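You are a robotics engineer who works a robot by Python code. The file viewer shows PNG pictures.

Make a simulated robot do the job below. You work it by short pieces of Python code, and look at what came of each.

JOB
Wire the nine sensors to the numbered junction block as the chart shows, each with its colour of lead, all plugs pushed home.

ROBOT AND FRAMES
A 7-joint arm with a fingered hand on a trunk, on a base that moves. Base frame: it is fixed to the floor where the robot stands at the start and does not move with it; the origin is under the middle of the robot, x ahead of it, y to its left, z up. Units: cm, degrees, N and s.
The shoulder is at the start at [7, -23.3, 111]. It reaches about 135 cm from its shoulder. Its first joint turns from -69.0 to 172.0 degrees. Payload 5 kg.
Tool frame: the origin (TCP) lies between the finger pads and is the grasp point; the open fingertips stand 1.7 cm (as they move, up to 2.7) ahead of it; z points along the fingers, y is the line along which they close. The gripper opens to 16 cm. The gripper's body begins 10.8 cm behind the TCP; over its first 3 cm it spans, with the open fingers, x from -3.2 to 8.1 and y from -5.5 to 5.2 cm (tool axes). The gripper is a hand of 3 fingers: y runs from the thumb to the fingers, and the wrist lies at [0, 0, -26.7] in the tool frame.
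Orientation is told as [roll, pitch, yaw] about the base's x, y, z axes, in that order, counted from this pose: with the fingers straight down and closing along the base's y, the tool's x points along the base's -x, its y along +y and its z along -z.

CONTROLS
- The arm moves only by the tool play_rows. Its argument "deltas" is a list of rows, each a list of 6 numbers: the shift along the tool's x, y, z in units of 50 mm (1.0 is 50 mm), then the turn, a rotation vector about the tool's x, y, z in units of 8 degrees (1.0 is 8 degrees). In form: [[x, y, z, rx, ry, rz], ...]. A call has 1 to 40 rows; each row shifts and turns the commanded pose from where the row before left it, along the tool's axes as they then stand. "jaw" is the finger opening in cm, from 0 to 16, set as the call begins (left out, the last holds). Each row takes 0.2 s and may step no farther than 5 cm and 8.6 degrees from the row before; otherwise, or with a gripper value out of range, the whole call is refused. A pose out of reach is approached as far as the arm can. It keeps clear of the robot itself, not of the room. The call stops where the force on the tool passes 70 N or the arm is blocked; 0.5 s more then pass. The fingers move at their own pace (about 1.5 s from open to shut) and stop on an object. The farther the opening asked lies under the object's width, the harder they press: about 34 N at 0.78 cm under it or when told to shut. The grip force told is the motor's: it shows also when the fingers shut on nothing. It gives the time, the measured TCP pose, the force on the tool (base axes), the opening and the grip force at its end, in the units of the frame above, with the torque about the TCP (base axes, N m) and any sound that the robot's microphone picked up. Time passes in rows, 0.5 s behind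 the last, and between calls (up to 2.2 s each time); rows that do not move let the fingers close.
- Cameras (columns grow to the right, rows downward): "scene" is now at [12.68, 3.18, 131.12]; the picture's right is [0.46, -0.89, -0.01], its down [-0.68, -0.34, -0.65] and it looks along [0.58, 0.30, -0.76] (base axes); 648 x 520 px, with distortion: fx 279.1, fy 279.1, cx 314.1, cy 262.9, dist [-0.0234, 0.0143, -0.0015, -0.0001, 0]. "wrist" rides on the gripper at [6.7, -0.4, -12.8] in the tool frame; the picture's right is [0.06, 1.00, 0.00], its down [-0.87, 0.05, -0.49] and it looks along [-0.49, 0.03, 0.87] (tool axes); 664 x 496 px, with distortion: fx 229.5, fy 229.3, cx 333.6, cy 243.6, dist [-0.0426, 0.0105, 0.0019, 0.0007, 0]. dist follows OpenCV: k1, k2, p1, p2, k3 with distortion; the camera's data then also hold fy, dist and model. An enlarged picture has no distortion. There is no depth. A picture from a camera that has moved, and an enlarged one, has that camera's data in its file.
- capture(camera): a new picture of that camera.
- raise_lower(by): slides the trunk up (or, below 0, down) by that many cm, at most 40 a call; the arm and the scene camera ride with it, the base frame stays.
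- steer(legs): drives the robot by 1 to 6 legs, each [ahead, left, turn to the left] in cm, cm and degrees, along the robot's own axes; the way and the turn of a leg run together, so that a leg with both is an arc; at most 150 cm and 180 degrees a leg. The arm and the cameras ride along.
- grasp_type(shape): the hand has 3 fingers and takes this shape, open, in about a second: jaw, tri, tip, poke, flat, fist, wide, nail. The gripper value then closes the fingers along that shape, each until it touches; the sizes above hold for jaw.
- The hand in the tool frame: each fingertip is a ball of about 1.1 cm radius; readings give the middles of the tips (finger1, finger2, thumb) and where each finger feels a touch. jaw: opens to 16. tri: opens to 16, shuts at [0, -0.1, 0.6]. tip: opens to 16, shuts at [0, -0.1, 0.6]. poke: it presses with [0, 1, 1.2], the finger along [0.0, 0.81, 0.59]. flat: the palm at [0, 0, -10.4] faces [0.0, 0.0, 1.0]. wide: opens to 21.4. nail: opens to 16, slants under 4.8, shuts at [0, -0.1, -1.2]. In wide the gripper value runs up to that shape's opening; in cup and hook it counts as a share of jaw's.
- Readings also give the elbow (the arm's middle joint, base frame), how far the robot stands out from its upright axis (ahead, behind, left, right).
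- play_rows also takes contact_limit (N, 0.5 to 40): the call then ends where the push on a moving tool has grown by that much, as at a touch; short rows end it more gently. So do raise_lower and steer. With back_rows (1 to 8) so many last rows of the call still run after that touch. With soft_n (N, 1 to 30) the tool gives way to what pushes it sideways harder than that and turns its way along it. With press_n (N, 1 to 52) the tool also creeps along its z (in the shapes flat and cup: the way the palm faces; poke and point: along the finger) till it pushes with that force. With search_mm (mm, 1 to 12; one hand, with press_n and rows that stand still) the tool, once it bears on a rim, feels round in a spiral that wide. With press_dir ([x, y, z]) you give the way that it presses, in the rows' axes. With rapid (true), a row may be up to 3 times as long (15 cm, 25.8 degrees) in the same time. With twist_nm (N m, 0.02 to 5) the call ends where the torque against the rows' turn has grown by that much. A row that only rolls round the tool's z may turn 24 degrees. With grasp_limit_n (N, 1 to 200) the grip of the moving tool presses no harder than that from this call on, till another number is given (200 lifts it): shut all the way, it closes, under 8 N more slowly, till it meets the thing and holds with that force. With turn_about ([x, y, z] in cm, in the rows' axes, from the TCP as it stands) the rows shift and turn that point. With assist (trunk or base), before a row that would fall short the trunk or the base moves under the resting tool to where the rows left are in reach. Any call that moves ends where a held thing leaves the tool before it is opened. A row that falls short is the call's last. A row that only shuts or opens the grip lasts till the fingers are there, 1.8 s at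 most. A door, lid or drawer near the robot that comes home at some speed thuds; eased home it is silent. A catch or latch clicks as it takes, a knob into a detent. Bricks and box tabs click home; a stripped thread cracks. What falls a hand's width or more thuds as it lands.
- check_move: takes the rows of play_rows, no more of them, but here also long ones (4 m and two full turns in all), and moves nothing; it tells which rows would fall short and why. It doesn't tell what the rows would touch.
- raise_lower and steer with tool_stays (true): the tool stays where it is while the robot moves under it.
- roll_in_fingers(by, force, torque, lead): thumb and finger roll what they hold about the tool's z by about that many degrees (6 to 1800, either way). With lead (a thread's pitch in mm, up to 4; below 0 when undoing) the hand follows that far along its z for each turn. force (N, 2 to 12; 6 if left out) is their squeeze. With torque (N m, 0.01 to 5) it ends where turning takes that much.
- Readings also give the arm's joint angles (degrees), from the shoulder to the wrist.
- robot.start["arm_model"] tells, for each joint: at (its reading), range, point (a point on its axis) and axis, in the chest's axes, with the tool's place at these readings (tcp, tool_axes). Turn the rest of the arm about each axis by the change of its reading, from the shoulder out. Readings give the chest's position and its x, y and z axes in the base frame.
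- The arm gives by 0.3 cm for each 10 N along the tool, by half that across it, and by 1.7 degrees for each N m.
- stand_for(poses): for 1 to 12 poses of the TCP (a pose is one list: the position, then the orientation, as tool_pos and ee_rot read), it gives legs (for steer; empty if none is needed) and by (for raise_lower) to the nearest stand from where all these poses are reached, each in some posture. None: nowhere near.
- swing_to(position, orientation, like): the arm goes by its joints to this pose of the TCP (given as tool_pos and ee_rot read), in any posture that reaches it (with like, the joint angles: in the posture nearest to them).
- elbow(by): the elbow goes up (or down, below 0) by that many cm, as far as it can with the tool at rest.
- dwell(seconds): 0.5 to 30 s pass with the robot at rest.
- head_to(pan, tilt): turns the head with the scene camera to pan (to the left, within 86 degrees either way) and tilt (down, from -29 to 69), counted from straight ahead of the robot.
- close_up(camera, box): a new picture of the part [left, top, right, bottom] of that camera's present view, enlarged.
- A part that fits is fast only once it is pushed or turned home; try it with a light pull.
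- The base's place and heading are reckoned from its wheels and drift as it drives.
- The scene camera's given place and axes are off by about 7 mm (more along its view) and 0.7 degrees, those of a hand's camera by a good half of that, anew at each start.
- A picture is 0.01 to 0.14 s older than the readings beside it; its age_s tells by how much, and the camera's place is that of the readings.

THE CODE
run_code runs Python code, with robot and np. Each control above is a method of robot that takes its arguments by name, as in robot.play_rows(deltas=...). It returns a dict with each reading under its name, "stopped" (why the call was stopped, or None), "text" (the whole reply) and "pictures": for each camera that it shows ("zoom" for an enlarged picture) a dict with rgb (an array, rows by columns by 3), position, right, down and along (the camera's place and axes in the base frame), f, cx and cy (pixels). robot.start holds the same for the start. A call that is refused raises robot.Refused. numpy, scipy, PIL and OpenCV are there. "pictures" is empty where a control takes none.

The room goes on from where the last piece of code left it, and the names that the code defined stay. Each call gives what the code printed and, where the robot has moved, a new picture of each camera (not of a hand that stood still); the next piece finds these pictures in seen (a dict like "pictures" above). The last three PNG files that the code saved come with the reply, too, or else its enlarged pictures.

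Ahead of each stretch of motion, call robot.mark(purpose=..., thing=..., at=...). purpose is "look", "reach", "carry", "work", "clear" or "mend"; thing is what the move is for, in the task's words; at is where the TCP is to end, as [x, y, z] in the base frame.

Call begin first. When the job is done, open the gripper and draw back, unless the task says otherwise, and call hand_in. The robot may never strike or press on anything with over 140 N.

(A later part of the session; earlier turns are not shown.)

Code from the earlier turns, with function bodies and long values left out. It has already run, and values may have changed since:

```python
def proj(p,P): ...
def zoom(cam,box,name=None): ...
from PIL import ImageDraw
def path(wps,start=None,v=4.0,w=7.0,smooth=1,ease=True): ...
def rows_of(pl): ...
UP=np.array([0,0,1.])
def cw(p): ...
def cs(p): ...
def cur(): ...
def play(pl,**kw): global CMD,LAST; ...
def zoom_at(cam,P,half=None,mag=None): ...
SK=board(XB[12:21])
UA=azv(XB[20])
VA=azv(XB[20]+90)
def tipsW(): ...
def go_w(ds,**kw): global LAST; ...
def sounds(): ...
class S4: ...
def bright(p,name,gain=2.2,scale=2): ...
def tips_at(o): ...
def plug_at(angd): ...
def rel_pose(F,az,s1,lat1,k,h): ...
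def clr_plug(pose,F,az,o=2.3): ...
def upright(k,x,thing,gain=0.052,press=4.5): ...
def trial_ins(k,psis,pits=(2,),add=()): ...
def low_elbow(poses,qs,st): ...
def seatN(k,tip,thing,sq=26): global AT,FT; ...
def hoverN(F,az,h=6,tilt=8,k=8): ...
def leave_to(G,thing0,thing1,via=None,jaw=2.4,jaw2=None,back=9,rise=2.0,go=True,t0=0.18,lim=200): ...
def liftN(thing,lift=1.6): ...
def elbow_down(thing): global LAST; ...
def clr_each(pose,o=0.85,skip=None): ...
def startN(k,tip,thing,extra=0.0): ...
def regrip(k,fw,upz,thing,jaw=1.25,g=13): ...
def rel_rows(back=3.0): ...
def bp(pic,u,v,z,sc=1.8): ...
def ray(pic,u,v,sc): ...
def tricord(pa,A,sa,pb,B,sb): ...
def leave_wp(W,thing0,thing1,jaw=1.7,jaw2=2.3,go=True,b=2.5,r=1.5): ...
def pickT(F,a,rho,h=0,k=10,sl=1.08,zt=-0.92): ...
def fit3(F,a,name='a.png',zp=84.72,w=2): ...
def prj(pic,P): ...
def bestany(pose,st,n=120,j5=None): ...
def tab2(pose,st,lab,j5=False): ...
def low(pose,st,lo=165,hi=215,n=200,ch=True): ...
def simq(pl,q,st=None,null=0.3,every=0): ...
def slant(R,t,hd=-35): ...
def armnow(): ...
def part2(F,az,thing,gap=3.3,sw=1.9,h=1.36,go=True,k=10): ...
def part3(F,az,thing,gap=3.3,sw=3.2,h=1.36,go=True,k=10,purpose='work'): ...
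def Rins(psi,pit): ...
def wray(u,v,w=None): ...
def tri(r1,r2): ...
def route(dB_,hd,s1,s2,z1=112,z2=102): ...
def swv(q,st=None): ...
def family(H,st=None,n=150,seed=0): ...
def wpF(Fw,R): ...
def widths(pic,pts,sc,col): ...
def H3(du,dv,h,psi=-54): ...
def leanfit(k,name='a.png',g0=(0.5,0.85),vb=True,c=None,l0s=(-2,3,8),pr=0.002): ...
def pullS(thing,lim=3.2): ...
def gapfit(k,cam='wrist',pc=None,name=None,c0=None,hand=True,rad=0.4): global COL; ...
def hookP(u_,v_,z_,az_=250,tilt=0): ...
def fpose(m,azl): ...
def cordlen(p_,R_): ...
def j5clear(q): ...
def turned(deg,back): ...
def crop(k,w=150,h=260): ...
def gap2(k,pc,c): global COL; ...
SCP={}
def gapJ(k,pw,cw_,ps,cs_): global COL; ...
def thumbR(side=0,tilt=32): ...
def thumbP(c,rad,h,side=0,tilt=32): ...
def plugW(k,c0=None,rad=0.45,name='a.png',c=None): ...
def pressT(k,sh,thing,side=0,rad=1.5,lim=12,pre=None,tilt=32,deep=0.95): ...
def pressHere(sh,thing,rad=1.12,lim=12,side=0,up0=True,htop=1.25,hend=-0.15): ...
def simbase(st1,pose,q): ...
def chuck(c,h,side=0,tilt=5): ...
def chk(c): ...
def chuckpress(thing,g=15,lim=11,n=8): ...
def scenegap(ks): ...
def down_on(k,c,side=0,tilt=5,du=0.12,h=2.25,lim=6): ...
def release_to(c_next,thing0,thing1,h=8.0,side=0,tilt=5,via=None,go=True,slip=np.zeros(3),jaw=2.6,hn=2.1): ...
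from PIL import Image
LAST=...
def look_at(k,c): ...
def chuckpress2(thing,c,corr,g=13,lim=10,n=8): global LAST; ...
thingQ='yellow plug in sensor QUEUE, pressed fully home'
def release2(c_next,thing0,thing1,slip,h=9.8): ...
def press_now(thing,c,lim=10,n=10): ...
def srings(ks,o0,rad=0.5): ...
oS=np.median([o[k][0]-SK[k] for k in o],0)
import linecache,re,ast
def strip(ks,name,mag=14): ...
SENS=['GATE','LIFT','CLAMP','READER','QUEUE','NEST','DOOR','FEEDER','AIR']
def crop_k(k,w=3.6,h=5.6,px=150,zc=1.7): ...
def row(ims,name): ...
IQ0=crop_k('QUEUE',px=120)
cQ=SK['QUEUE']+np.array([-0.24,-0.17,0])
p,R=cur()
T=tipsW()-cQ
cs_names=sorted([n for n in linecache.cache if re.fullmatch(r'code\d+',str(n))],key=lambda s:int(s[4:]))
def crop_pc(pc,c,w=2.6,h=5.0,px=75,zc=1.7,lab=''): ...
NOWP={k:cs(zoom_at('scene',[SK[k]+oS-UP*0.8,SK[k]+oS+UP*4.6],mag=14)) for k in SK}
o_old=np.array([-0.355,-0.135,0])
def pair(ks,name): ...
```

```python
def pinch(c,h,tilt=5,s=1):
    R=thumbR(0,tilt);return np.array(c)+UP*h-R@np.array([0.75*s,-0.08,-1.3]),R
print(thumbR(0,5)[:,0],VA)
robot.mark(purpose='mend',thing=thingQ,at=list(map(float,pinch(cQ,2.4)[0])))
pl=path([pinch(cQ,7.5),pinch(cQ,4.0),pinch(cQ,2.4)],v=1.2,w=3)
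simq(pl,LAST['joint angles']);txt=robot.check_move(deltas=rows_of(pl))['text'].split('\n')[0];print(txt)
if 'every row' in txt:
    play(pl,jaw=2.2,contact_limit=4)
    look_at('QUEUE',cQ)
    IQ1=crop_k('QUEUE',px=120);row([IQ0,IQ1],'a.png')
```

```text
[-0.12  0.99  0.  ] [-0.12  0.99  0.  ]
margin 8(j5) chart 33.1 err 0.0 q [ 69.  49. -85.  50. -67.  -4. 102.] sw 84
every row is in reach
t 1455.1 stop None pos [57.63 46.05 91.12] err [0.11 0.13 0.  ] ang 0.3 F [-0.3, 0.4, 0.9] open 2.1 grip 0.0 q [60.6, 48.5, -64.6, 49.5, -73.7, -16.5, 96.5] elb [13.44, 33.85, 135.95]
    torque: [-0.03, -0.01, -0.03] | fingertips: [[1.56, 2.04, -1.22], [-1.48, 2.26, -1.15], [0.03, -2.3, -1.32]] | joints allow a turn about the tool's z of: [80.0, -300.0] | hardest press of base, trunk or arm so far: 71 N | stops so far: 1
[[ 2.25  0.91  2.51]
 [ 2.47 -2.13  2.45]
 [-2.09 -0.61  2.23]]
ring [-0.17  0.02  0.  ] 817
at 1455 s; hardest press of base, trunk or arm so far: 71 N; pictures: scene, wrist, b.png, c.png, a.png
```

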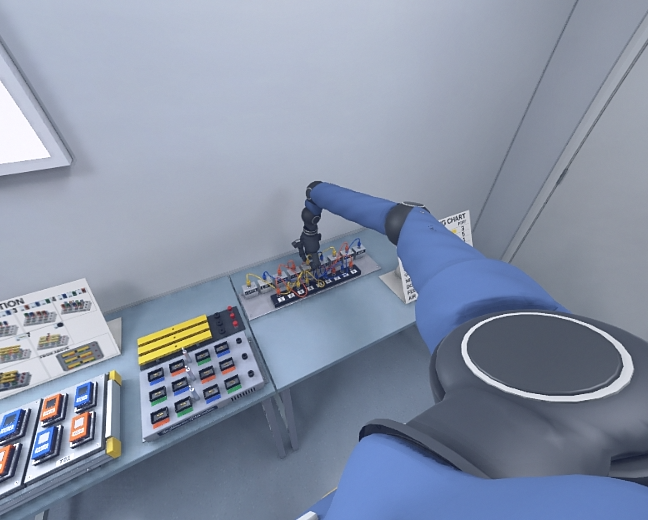

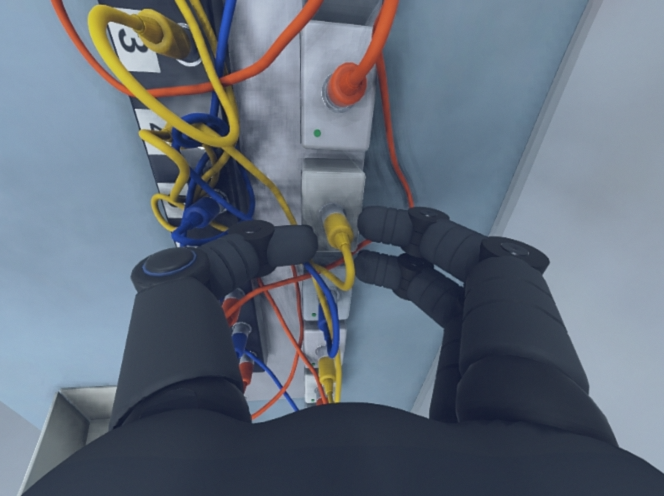

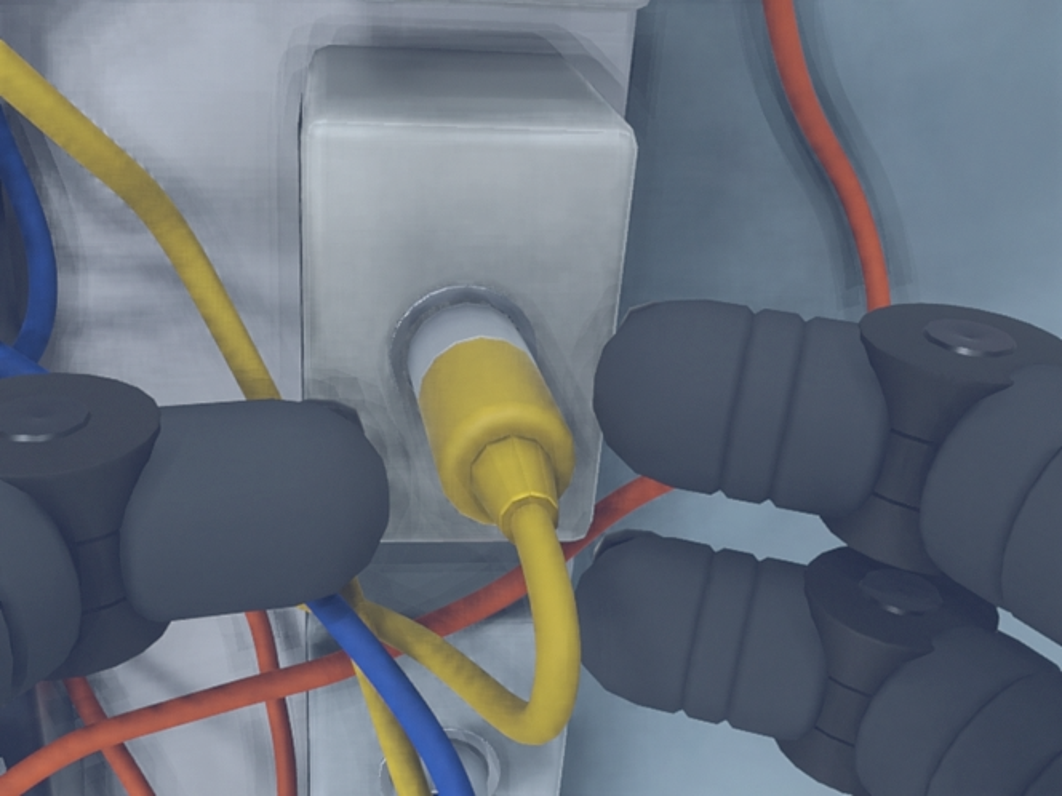

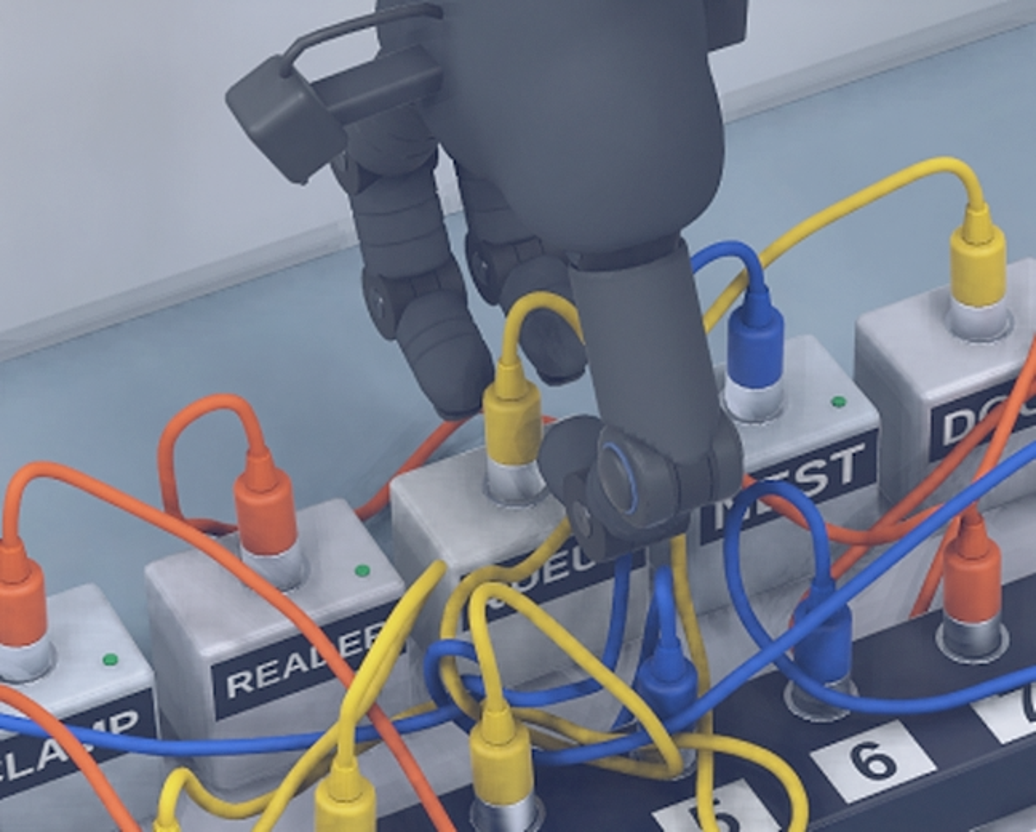

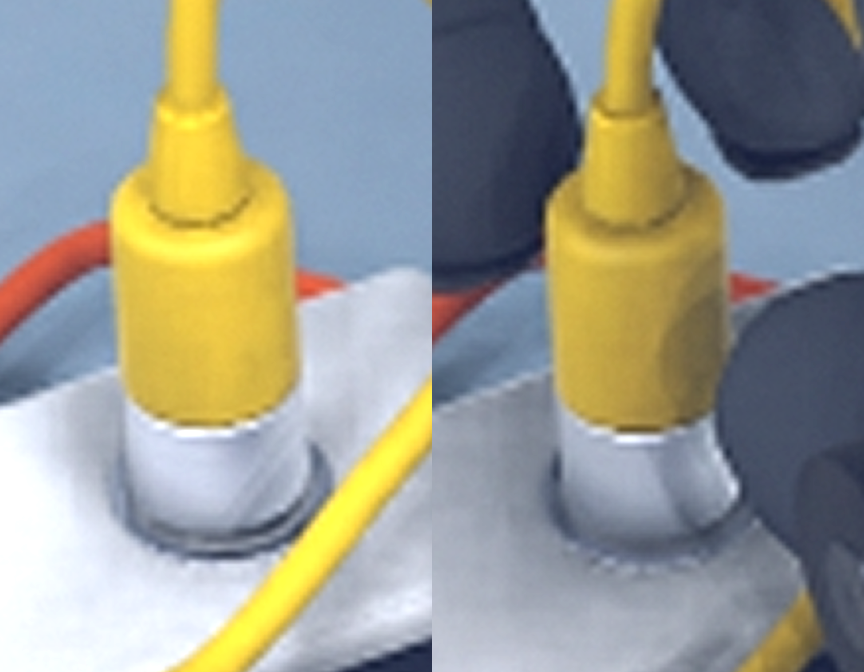

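```python
cQ=SK['QUEUE']+np.array([-0.17,0.02,0])
def st_(c,lab=''):
    T=tipsW()-c;print(lab,'t',LAST['time'],'stop',bool(LAST['stopped']),'tcp',(np.array([(cur()[0]-c)@UA,(cur()[0]-c)@VA,(cur()[0]-c)[2]])).round(2),'F',LAST['ft_force'],LAST.get('mean force'),'open',LAST['opening'],'grip',LAST['grip_force'],LAST.get('touch'),[s for s in sounds() if not s.startswith(('hardest','stops','stopped'))]);print(np.c_[T@UA,T@VA,T[:,2]].round(2).tolist())
p,R=cur();robot.mark(purpose='work',thing='light pull on the yellow plug in QUEUE',at=list(map(float,p+UP*0.1)))
go_w([UA*0.05]+[0*UP]*6,jaw=0,grasp_limit_n=16);st_(cQ,'closed')
IA=crop_k('QUEUE',px=100);Q=cw(zoom('wrist',[265,165,425,285]));bright(Q,'b.png',1.3,1.4)
mf=np.array(LAST.get('mean force') or LAST['ft_force'])
ims=[IQ0.resize(IA.size),IA]
if LAST['grip_force']>8 and np.linalg.norm(mf[:2])<2.5:
    go_w([UP*0.04]*12+[0*UP],contact_limit=2.5);st_(cQ,'pull')
    ims.append(crop_k('QUEUE',px=100));Q=cw(zoom('wrist',[265,165,425,285]));bright(Q,'c.png',1.3,1.4)
row(ims,'a.png')
```

```text
closed t 1457.3 stop False tcp [-0.03 -0.97  1.04] F [-4.6, -1.1, 0.3] [-2.26, -0.35, 0.56] open 0.0 grip 16.5 [[1.15, 0.75, -1.27], None, [0.66, -0.72, -0.15]] []
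[[1.29, 0.58, 2.32], [-0.37, -2.46, 2.36], [-1.63, -1.05, 2.23]]
pull t 1458.9 stop True tcp [-0.08 -0.89  1.13] F [-4.4, -2.4, 0.3] None open 0.0 grip 15.7 [[1.21, 0.79, -1.19], None, [0.71, -0.77, -0.17]] []
[[1.26, 0.66, 2.39], [-0.41, -2.38, 2.45], [-1.7, -0.9, 2.23]]
at 1459 s; hardest press of base, trunk or arm so far: 71 N; pictures: scene, wrist, b.png, c.png, a.png
```

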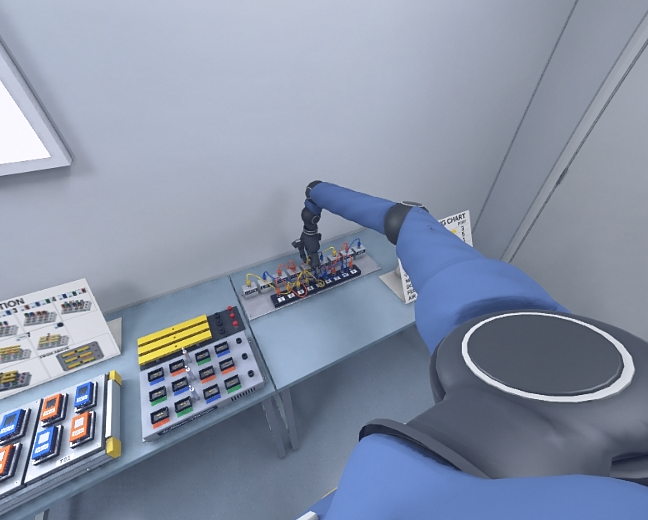

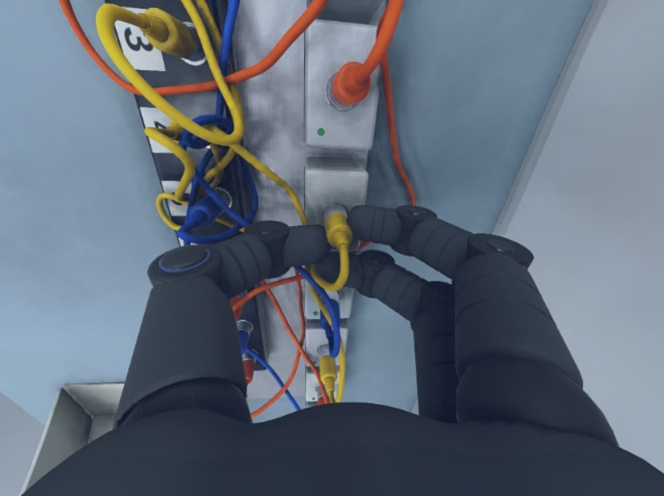

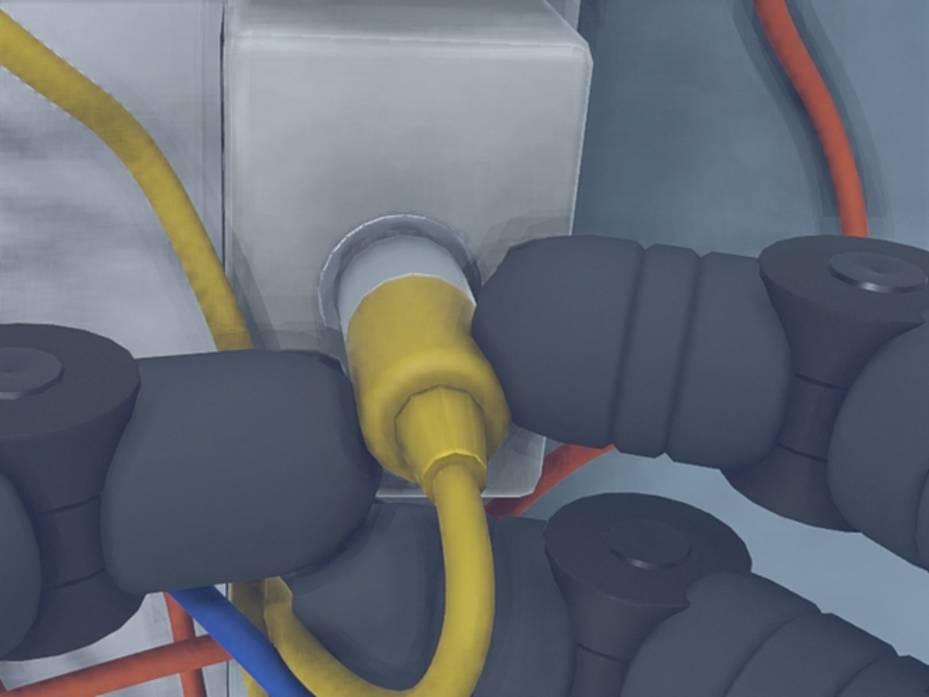

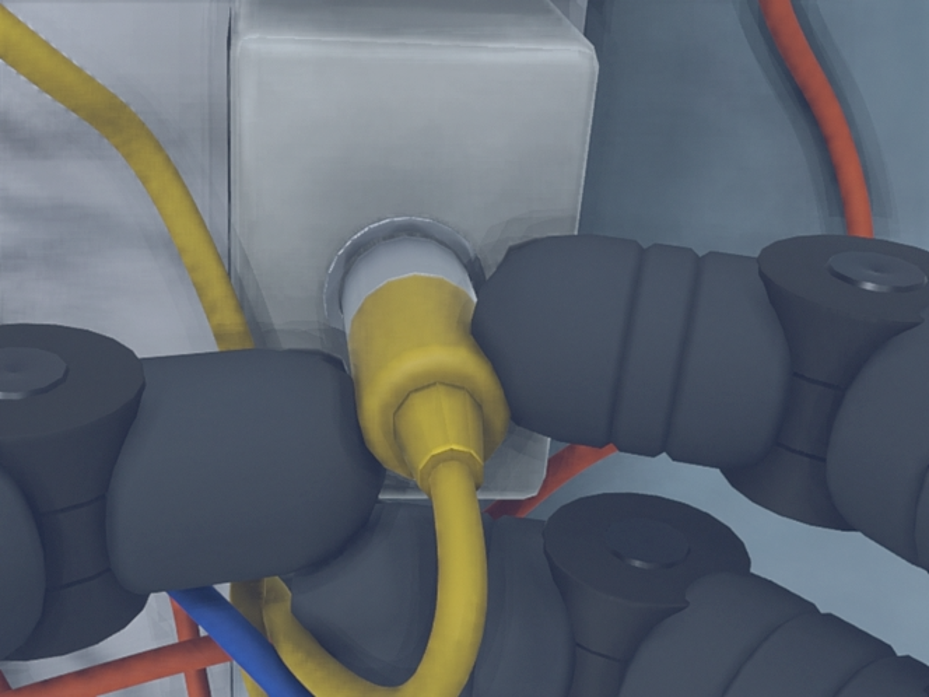

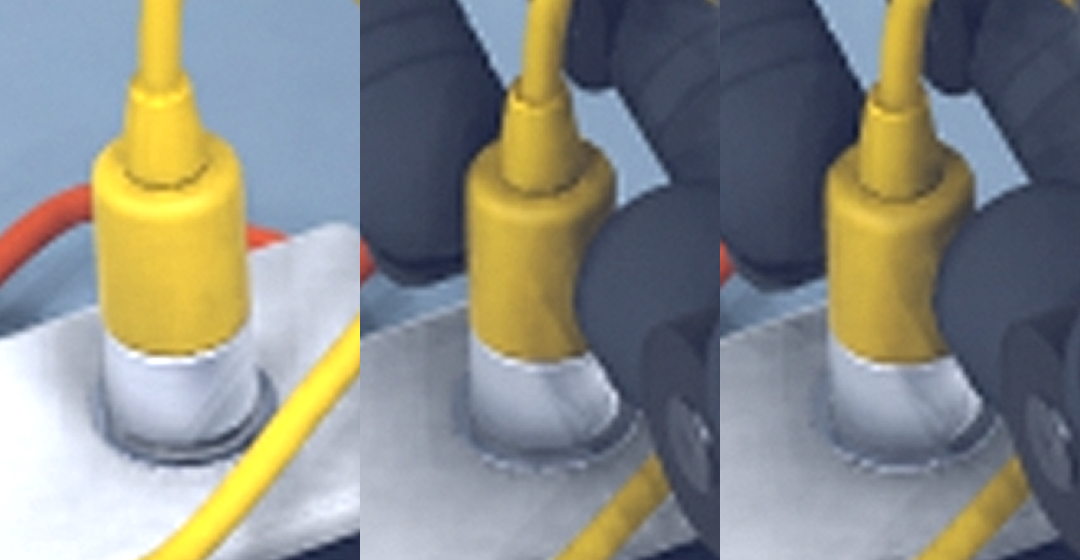

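```python
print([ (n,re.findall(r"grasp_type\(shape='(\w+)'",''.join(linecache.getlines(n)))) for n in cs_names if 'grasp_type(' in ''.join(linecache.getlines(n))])
p,R=cur();robot.mark(purpose='mend',thing='straight grip on the yellow plug in QUEUE',at=list(map(float,p+UP*8.3)))
go_w([0*UP],jaw=2.6,grasp_limit_n=200);st_(cQ,'opened')
p,R=cur();p2=p+UA*0.1+VA*0.15
rl=[(p,R)]+[(p2+UP*z_,R) for z_ in (0.6,1.7,2.9,4.1,5.3,6.5,7.6,8.3)]
simq(rl,LAST['joint angles']);txt=robot.check_move(deltas=rows_of(rl))['text'].split('\n')[0];print(txt)
play(rl,contact_limit=4)
Q=cw(zoom('wrist',[215,110,475,305]));bright(Q,'c.png',1.3,1.6)
row([IQ0,crop_k('QUEUE',px=120)],'a.png')
```

```text
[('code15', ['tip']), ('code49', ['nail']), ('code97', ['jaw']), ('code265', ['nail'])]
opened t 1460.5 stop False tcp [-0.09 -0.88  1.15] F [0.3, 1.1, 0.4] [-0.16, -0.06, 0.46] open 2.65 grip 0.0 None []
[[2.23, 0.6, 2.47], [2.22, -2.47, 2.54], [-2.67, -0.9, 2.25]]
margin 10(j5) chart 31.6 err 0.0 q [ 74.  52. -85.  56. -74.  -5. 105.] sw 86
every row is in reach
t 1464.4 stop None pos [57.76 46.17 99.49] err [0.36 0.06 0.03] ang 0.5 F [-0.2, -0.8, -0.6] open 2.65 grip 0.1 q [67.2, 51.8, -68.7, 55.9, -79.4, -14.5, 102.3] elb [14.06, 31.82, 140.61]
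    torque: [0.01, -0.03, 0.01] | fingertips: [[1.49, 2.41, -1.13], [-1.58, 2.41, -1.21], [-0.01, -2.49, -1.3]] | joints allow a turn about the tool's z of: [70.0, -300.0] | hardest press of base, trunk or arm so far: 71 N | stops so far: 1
at 1464 s; hardest press of base, trunk or arm so far: 71 N; pictures: scene, wrist, c.png, a.png
```

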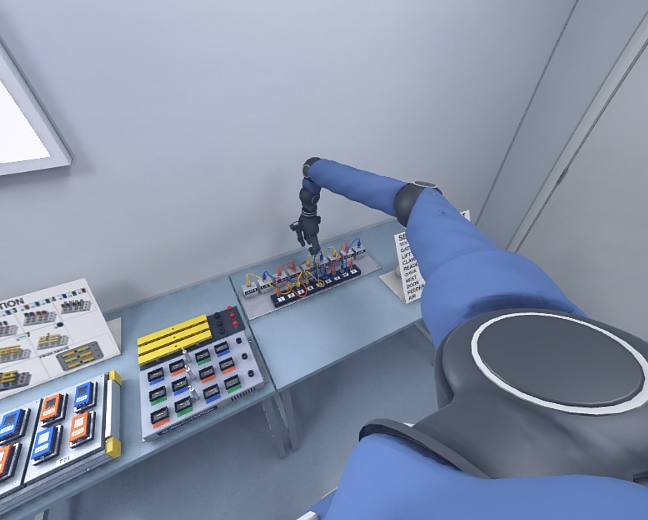

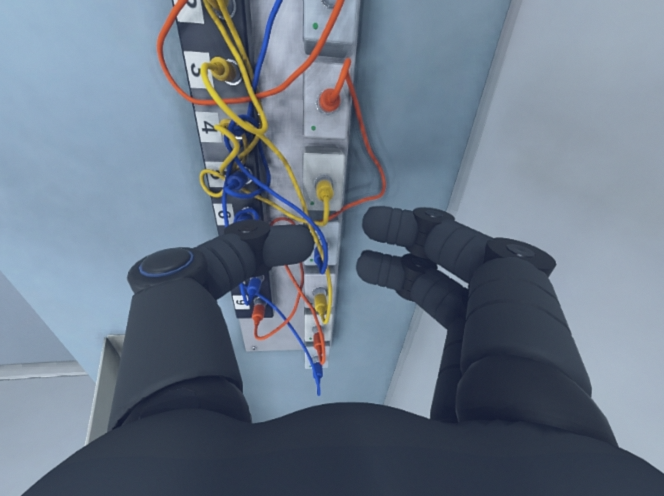

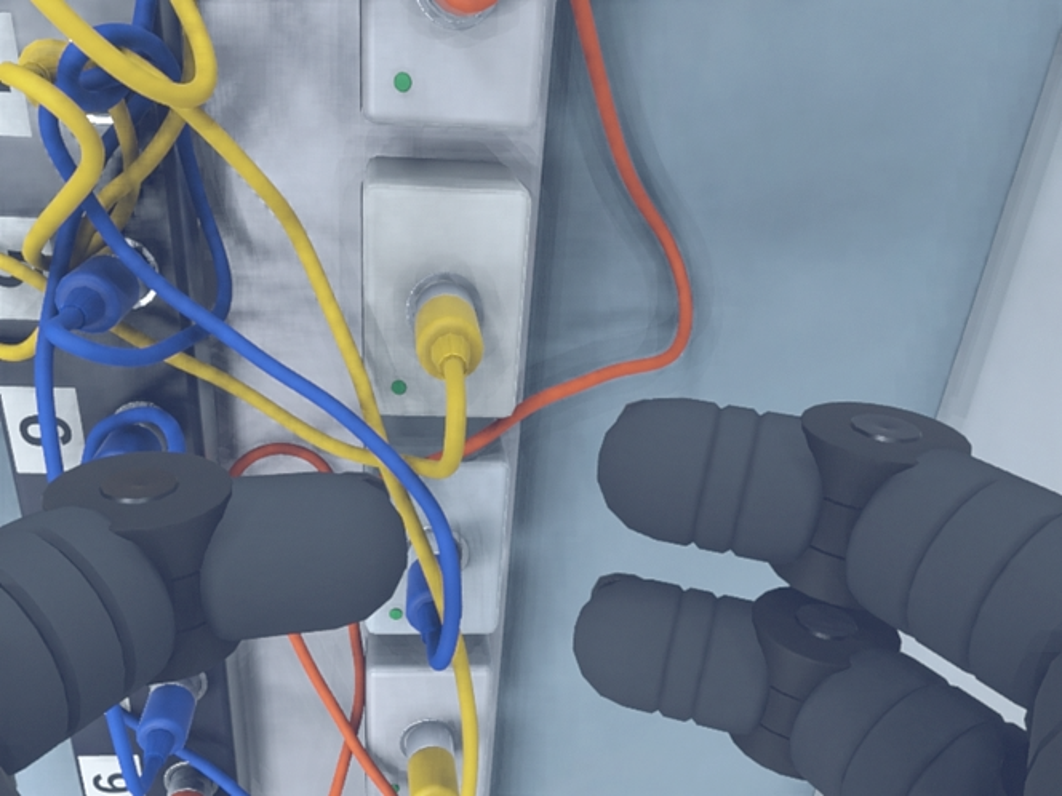

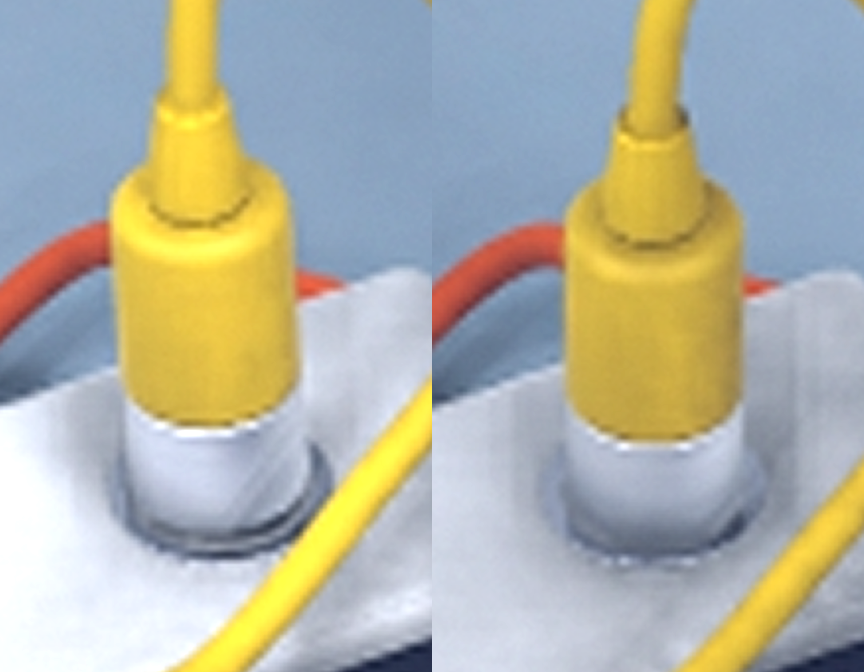

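```python
def pinchJ(c,h,tilt=2,s=1):
    R=thumbR(0,tilt);return np.array(c)+UP*h-R@np.array([0.75*s,-0.05,0.6]),R
robot.mark(purpose='mend',thing='straight grip on the yellow plug in QUEUE',at=list(map(float,pinchJ(cQ,2.15)[0])))
LAST=robot.grasp_type(shape='jaw');print(LAST['fingertips'],LAST['ft_force'],LAST['stopped'])
go_w([0*UP],jaw=2.6);print(LAST['opening'],LAST['fingertips']);st_(cQ)
Q=cw(zoom('wrist',[215,110,475,305]));bright(Q,'b.png',1.3,1.6)
Q2=cs(zoom_at('scene',[cQ-UP*0.5,cQ+UP*12,cQ+VA*9,cQ-VA*9],mag=11));bright(Q2,'c.png',1.3,1.6)
pl=path([pinchJ(cQ,6.5,3),pinchJ(cQ,3.8),pinchJ(cQ,2.15)],v=1.2,w=3)
simq(pl,LAST['joint angles']);print(robot.check_move(deltas=rows_of(pl))['text'].split('\n')[0])
strip(SENS,'a.png')
```

```text
[[1.47, 8.61, 0.72], [-1.43, 8.58, 0.9], [0.06, -8.83, 0.58]] [0.3, -0.3, -0.1] None
2.6 [[1.55, 2.31, 0.61], [-1.44, 2.32, 0.62], [0.04, -2.49, 0.48]]
 t 1468.4 stop False tcp [ 0.37 -0.71  9.47] F [-0.9, -0.5, -0.3] [0.08, 0.14, -0.14] open 2.6 grip 0.1 None []
[[2.72, 0.84, 9.06], [2.73, -2.15, 9.05], [-2.07, -0.67, 8.78]]
margin 6(j5) chart 33.8 err 0.0 q [ 73.  48. -92.  48. -70.   1. 103.] sw 80
every row is in reach
at 1468 s; hardest press of base, trunk or arm so far: 71 N; pictures: scene, wrist, b.png, c.png, a.png
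```

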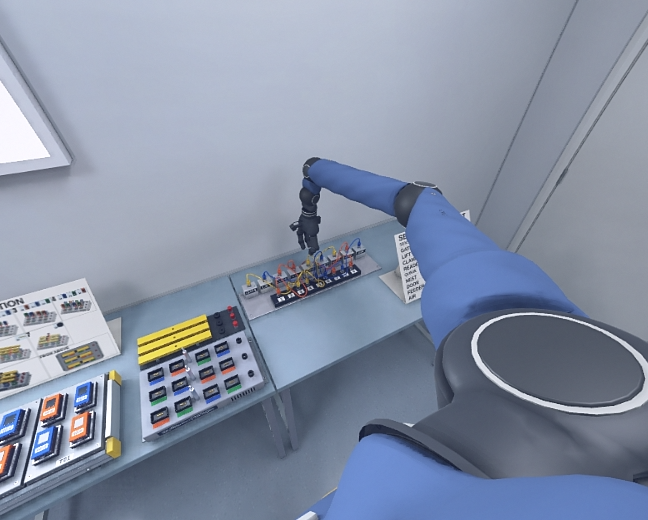

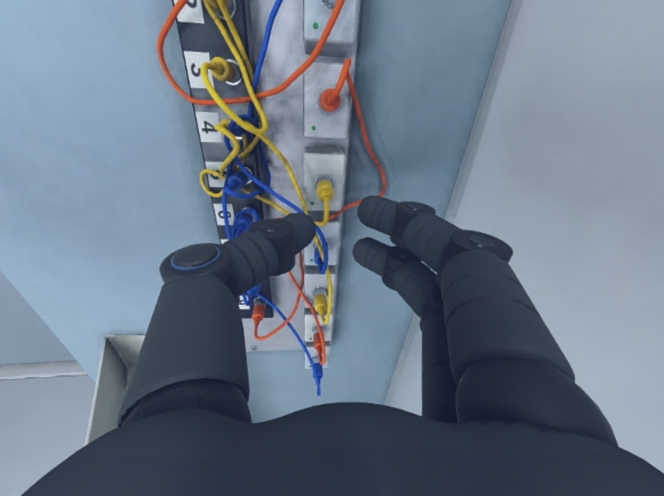

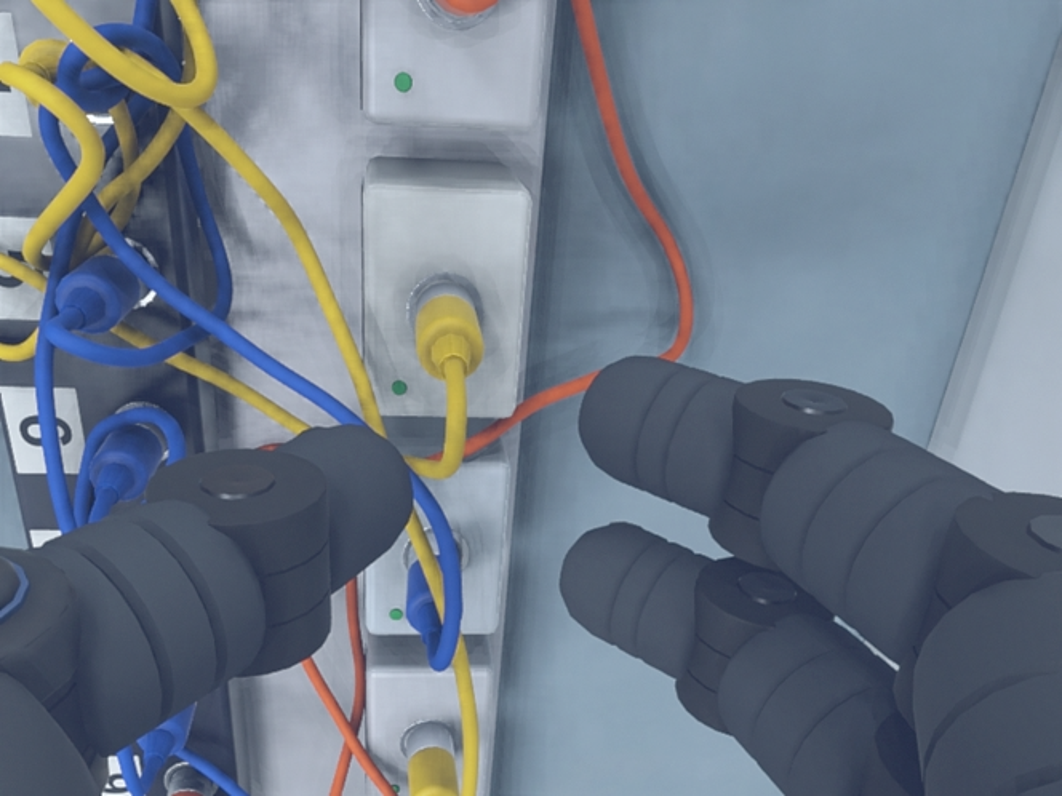

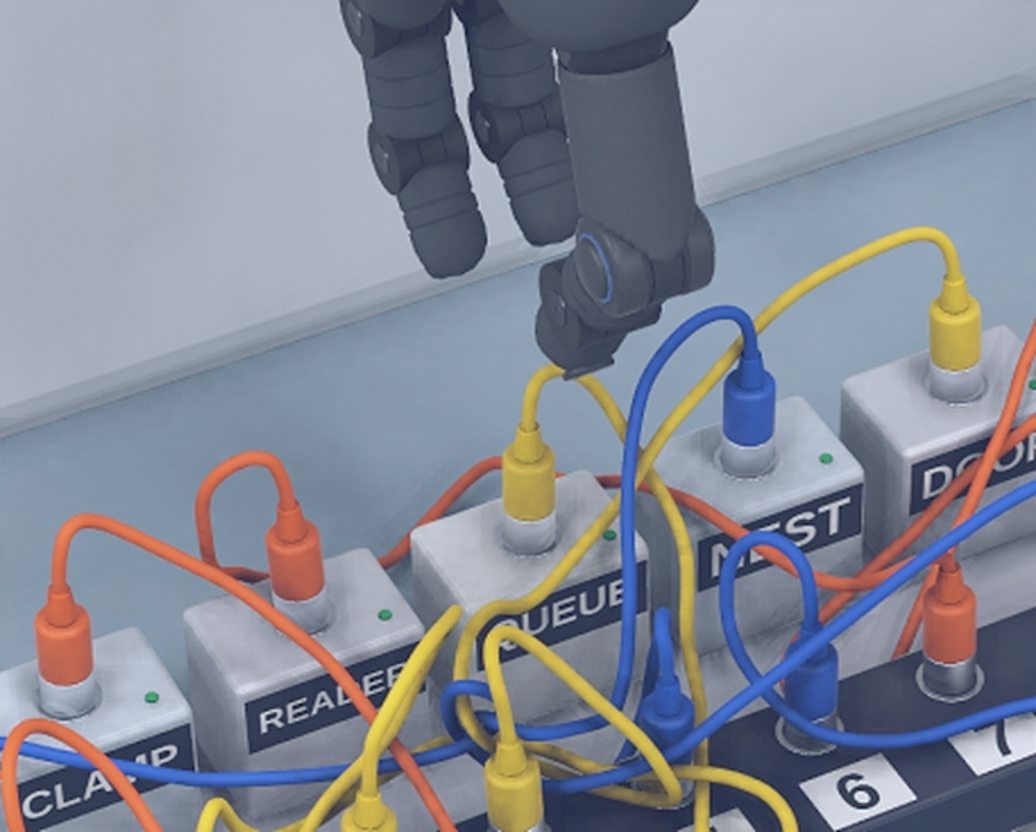

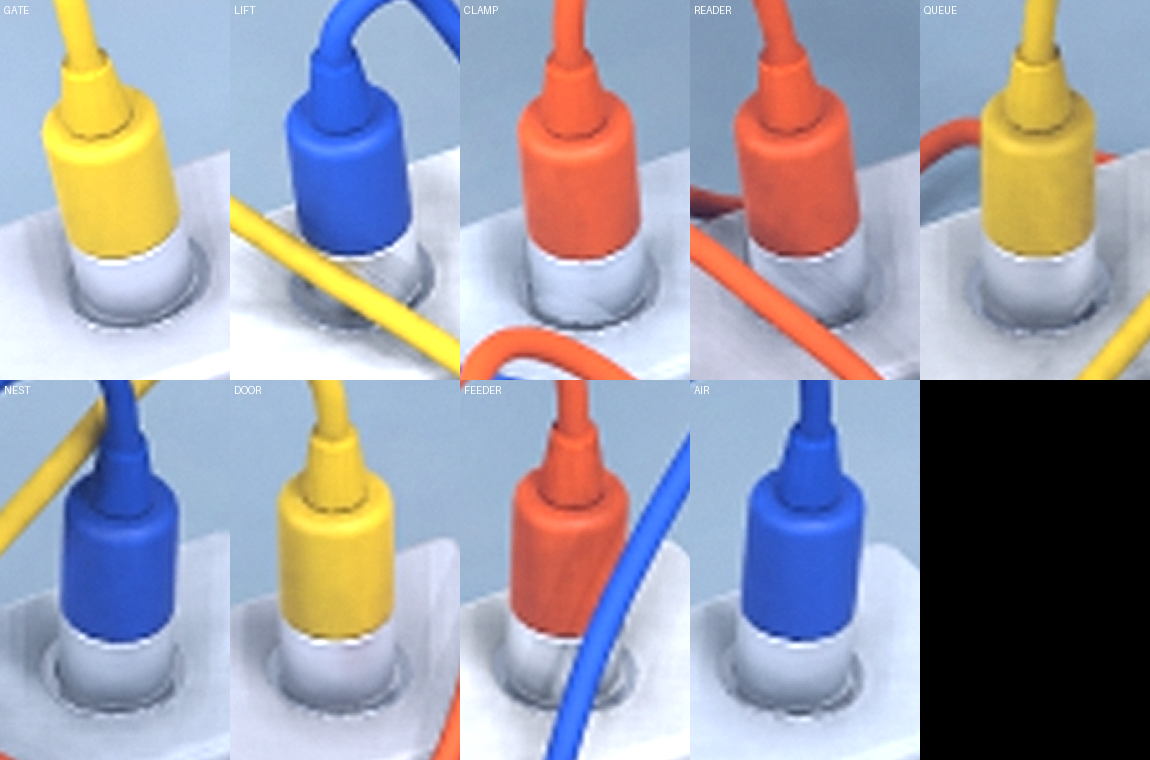

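```python
play(pl,jaw=2.2,contact_limit=4)
look_at('QUEUE',cQ)
IQ5=crop_k('QUEUE',px=100)
```

```text
t 1471.6 stop None pos [57.21 46.16 92.99] err [-0.21  0.07  0.23] ang 0.4 F [-0.1, -0.2, -0.2] open 2.16 grip 0.0 q [67.1, 48.0, -75.6, 47.8, -75.1, -9.4, 99.2] elb [15.02, 35.1, 139.34]
    torque: [-0.01, 0.04, 0.01] | fingertips: [[1.5, 2.11, 0.6], [-1.45, 2.03, 0.68], [0.01, -2.38, 0.52]] | joints allow a turn about the tool's z of: [80.0, -300.0] | hardest press of base, trunk or arm so far: 71 N | stops so far: 1
[[ 1.95  0.85  2.46]
 [ 1.88 -2.1   2.36]
 [-2.54 -0.64  2.37]]
ring [-0.39 -0.14  0.  ] 882
at 1472 s; hardest press of base, trunk or arm so far: 71 N; pictures: scene, wrist, b.png, c.png
```

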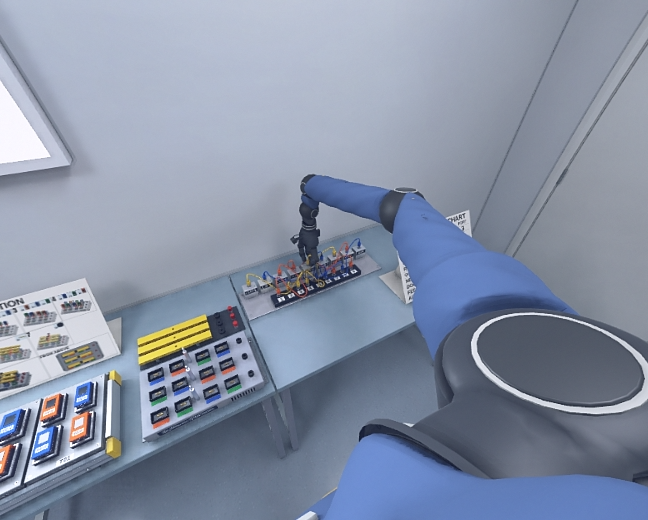

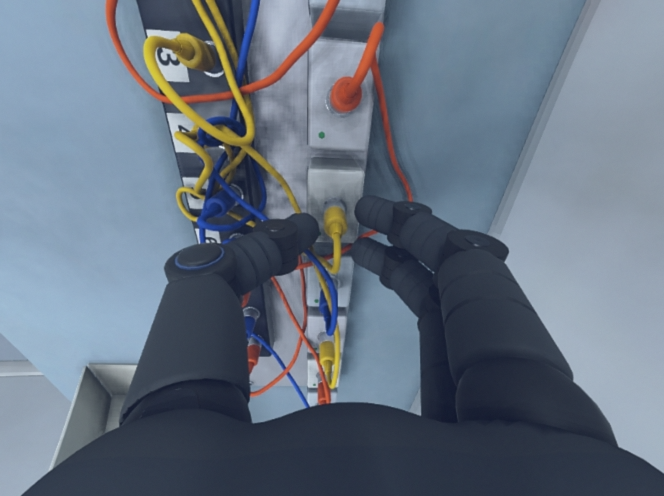

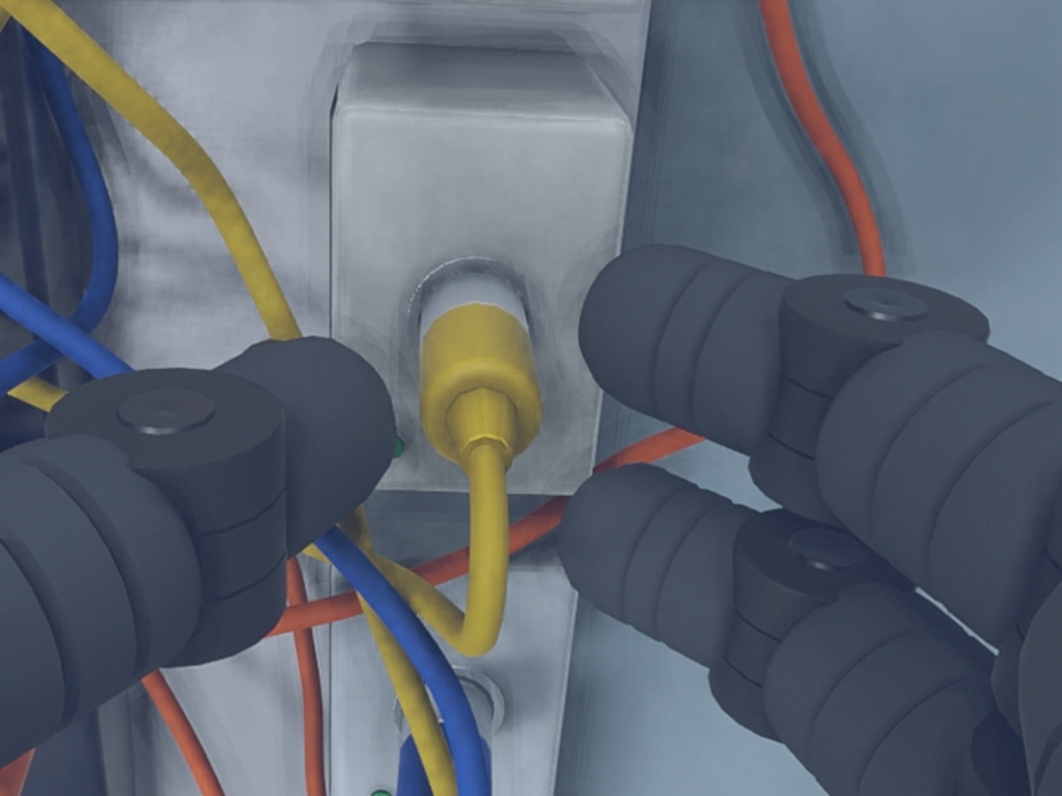

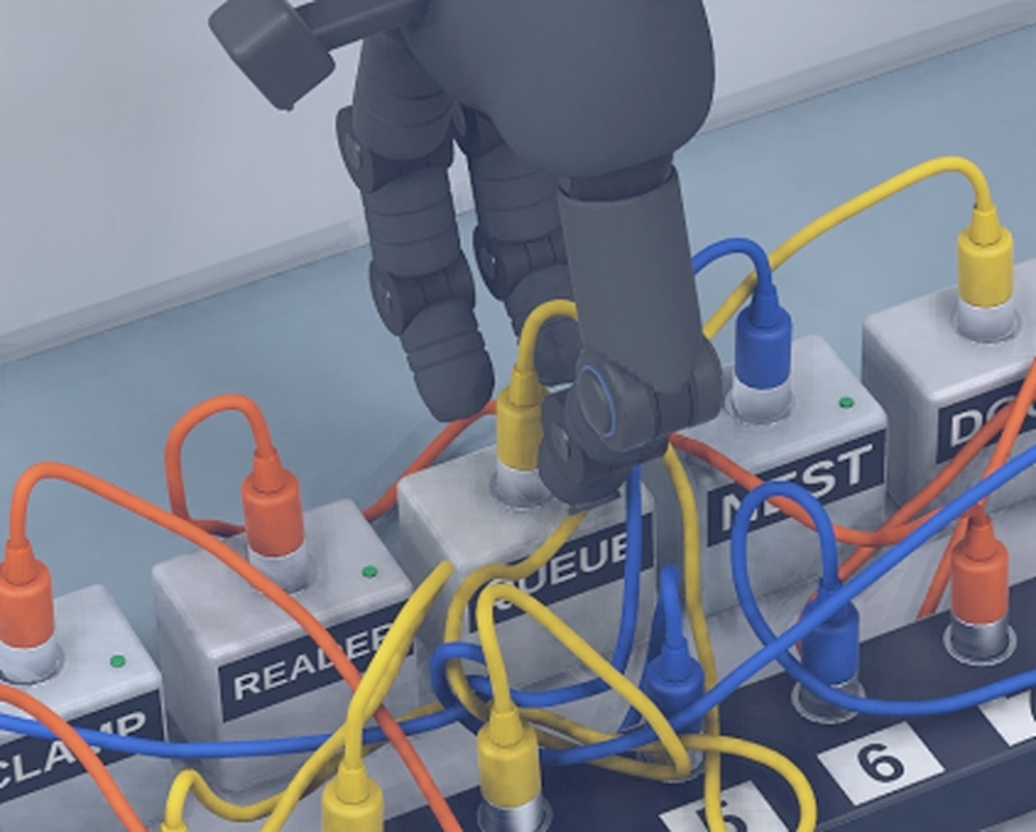

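```python
cQ=SK['QUEUE']+np.array([-0.39,-0.14,0])
p,R=cur();robot.mark(purpose='work',thing='light pull on the yellow plug in QUEUE',at=list(map(float,p-VA*0.25-UP*0.2)))
go_w([-VA*0.27-UP*0.33+UA*0.03]+[0*UP]*6,jaw=0.35,grasp_limit_n=12);st_(cQ,'closed');print(LAST['fingertips'],LAST['torque'])
IA=crop_k('QUEUE',px=100);Q=cw(zoom('wrist',[265,155,425,275]));bright(Q,'b.png',1.3,1.4)
row([IQ5,IA],'a.png')
```

```text
closed t 1473.4 stop False tcp [ 0.2 -0.9  2.4] F [-0.5, -0.2, -1.1] [-1.02, 0.39, 0.13] open 0.62 grip 11.2 [[1.15, 0.71, 0.58], None, [0.58, -0.59, 0.53]] []
[[1.68, 0.6, 1.9], [0.76, -2.39, 2.03], [-1.22, -0.92, 1.97]]
[[1.5, 1.46, 0.57], [-1.49, 0.55, 0.38], [-0.02, -1.43, 0.38]] [0.03, 0.02, 0.0]
at 1473 s; hardest press of base, trunk or arm so far: 71 N; pictures: scene, wrist, b.png, a.png
```

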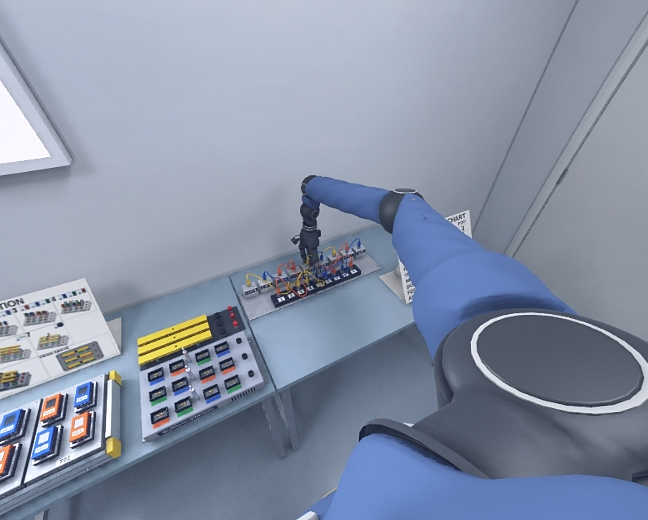

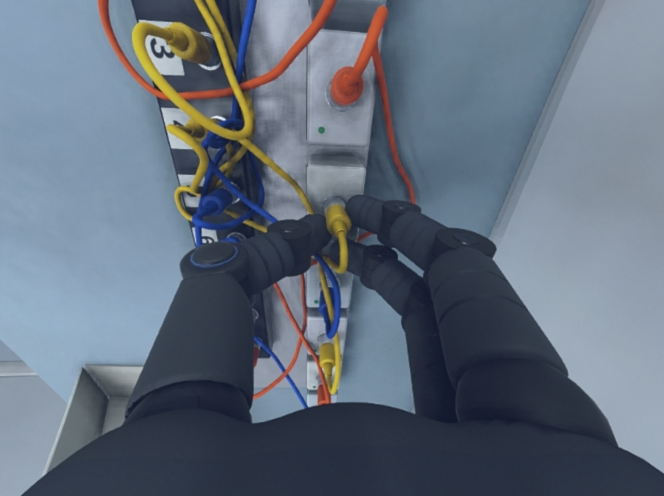

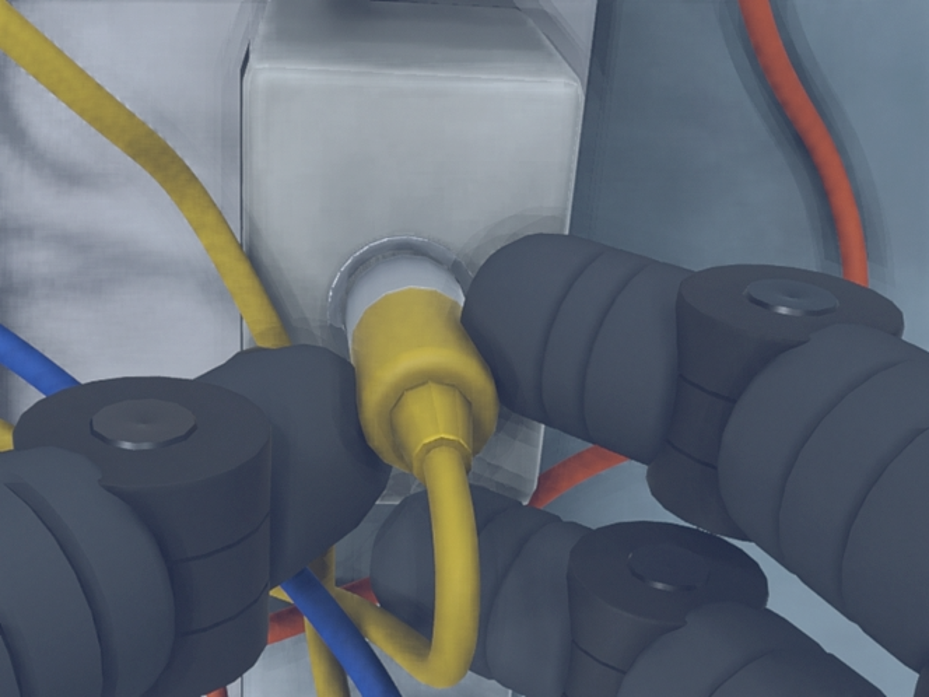

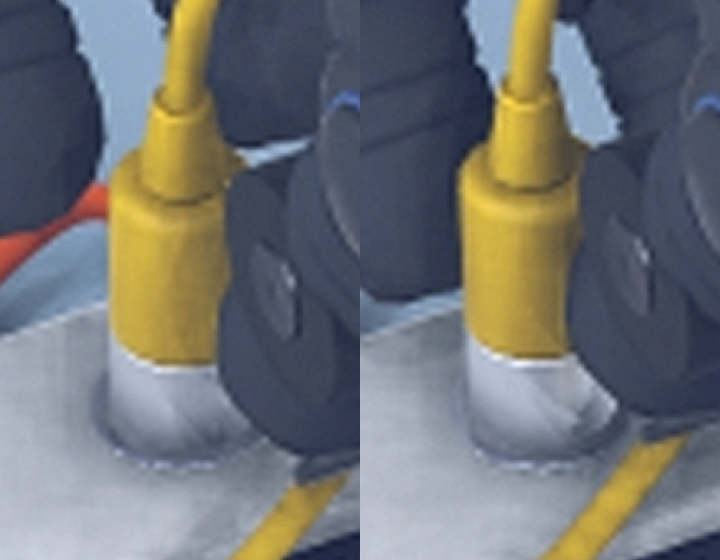

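```python
def pulltest(c,target=3.0,steps=(0.1,0.07,0.07,0.06,0.06,0.06),lat=np.zeros(3)):
    p0=cur()[0];log=[]
    for i,s in enumerate(steps):
        go_w([UP*s+(lat if i==0 else 0),0*UP,0*UP,0*UP]);mf=np.array(LAST['mean force']);dz=cur()[0][2]-p0[2];log.append((round(dz,2),mf.round(1).tolist()))
        print('rise %.2f'%dz,mf.round(2),[s for s in sounds() if not s.startswith(('hardest','stops','stopped'))])
        if mf[2]<-target or dz>0.33: break
    return log
lg=pulltest(cQ,lat=-UA*0.05)
IB=crop_k('QUEUE',px=100);row([IQ5,IA,IB],'a.png');Q=cw(zoom('wrist',[265,155,425,275]));bright(Q,'b.png',1.3,1.4)
```

```text
rise 0.02 [-1.05 -0.12 -0.19] []
rise 0.13 [-0.64  0.79 -0.9 ] []
rise 0.16 [-0.72  0.6  -2.07] []
rise 0.16 [-0.58  0.61 -2.33] []
rise 0.22 [-0.66  0.67 -3.31] []
at 1478 s; hardest press of base, trunk or arm so far: 71 N; pictures: scene, wrist, a.png, b.png
```

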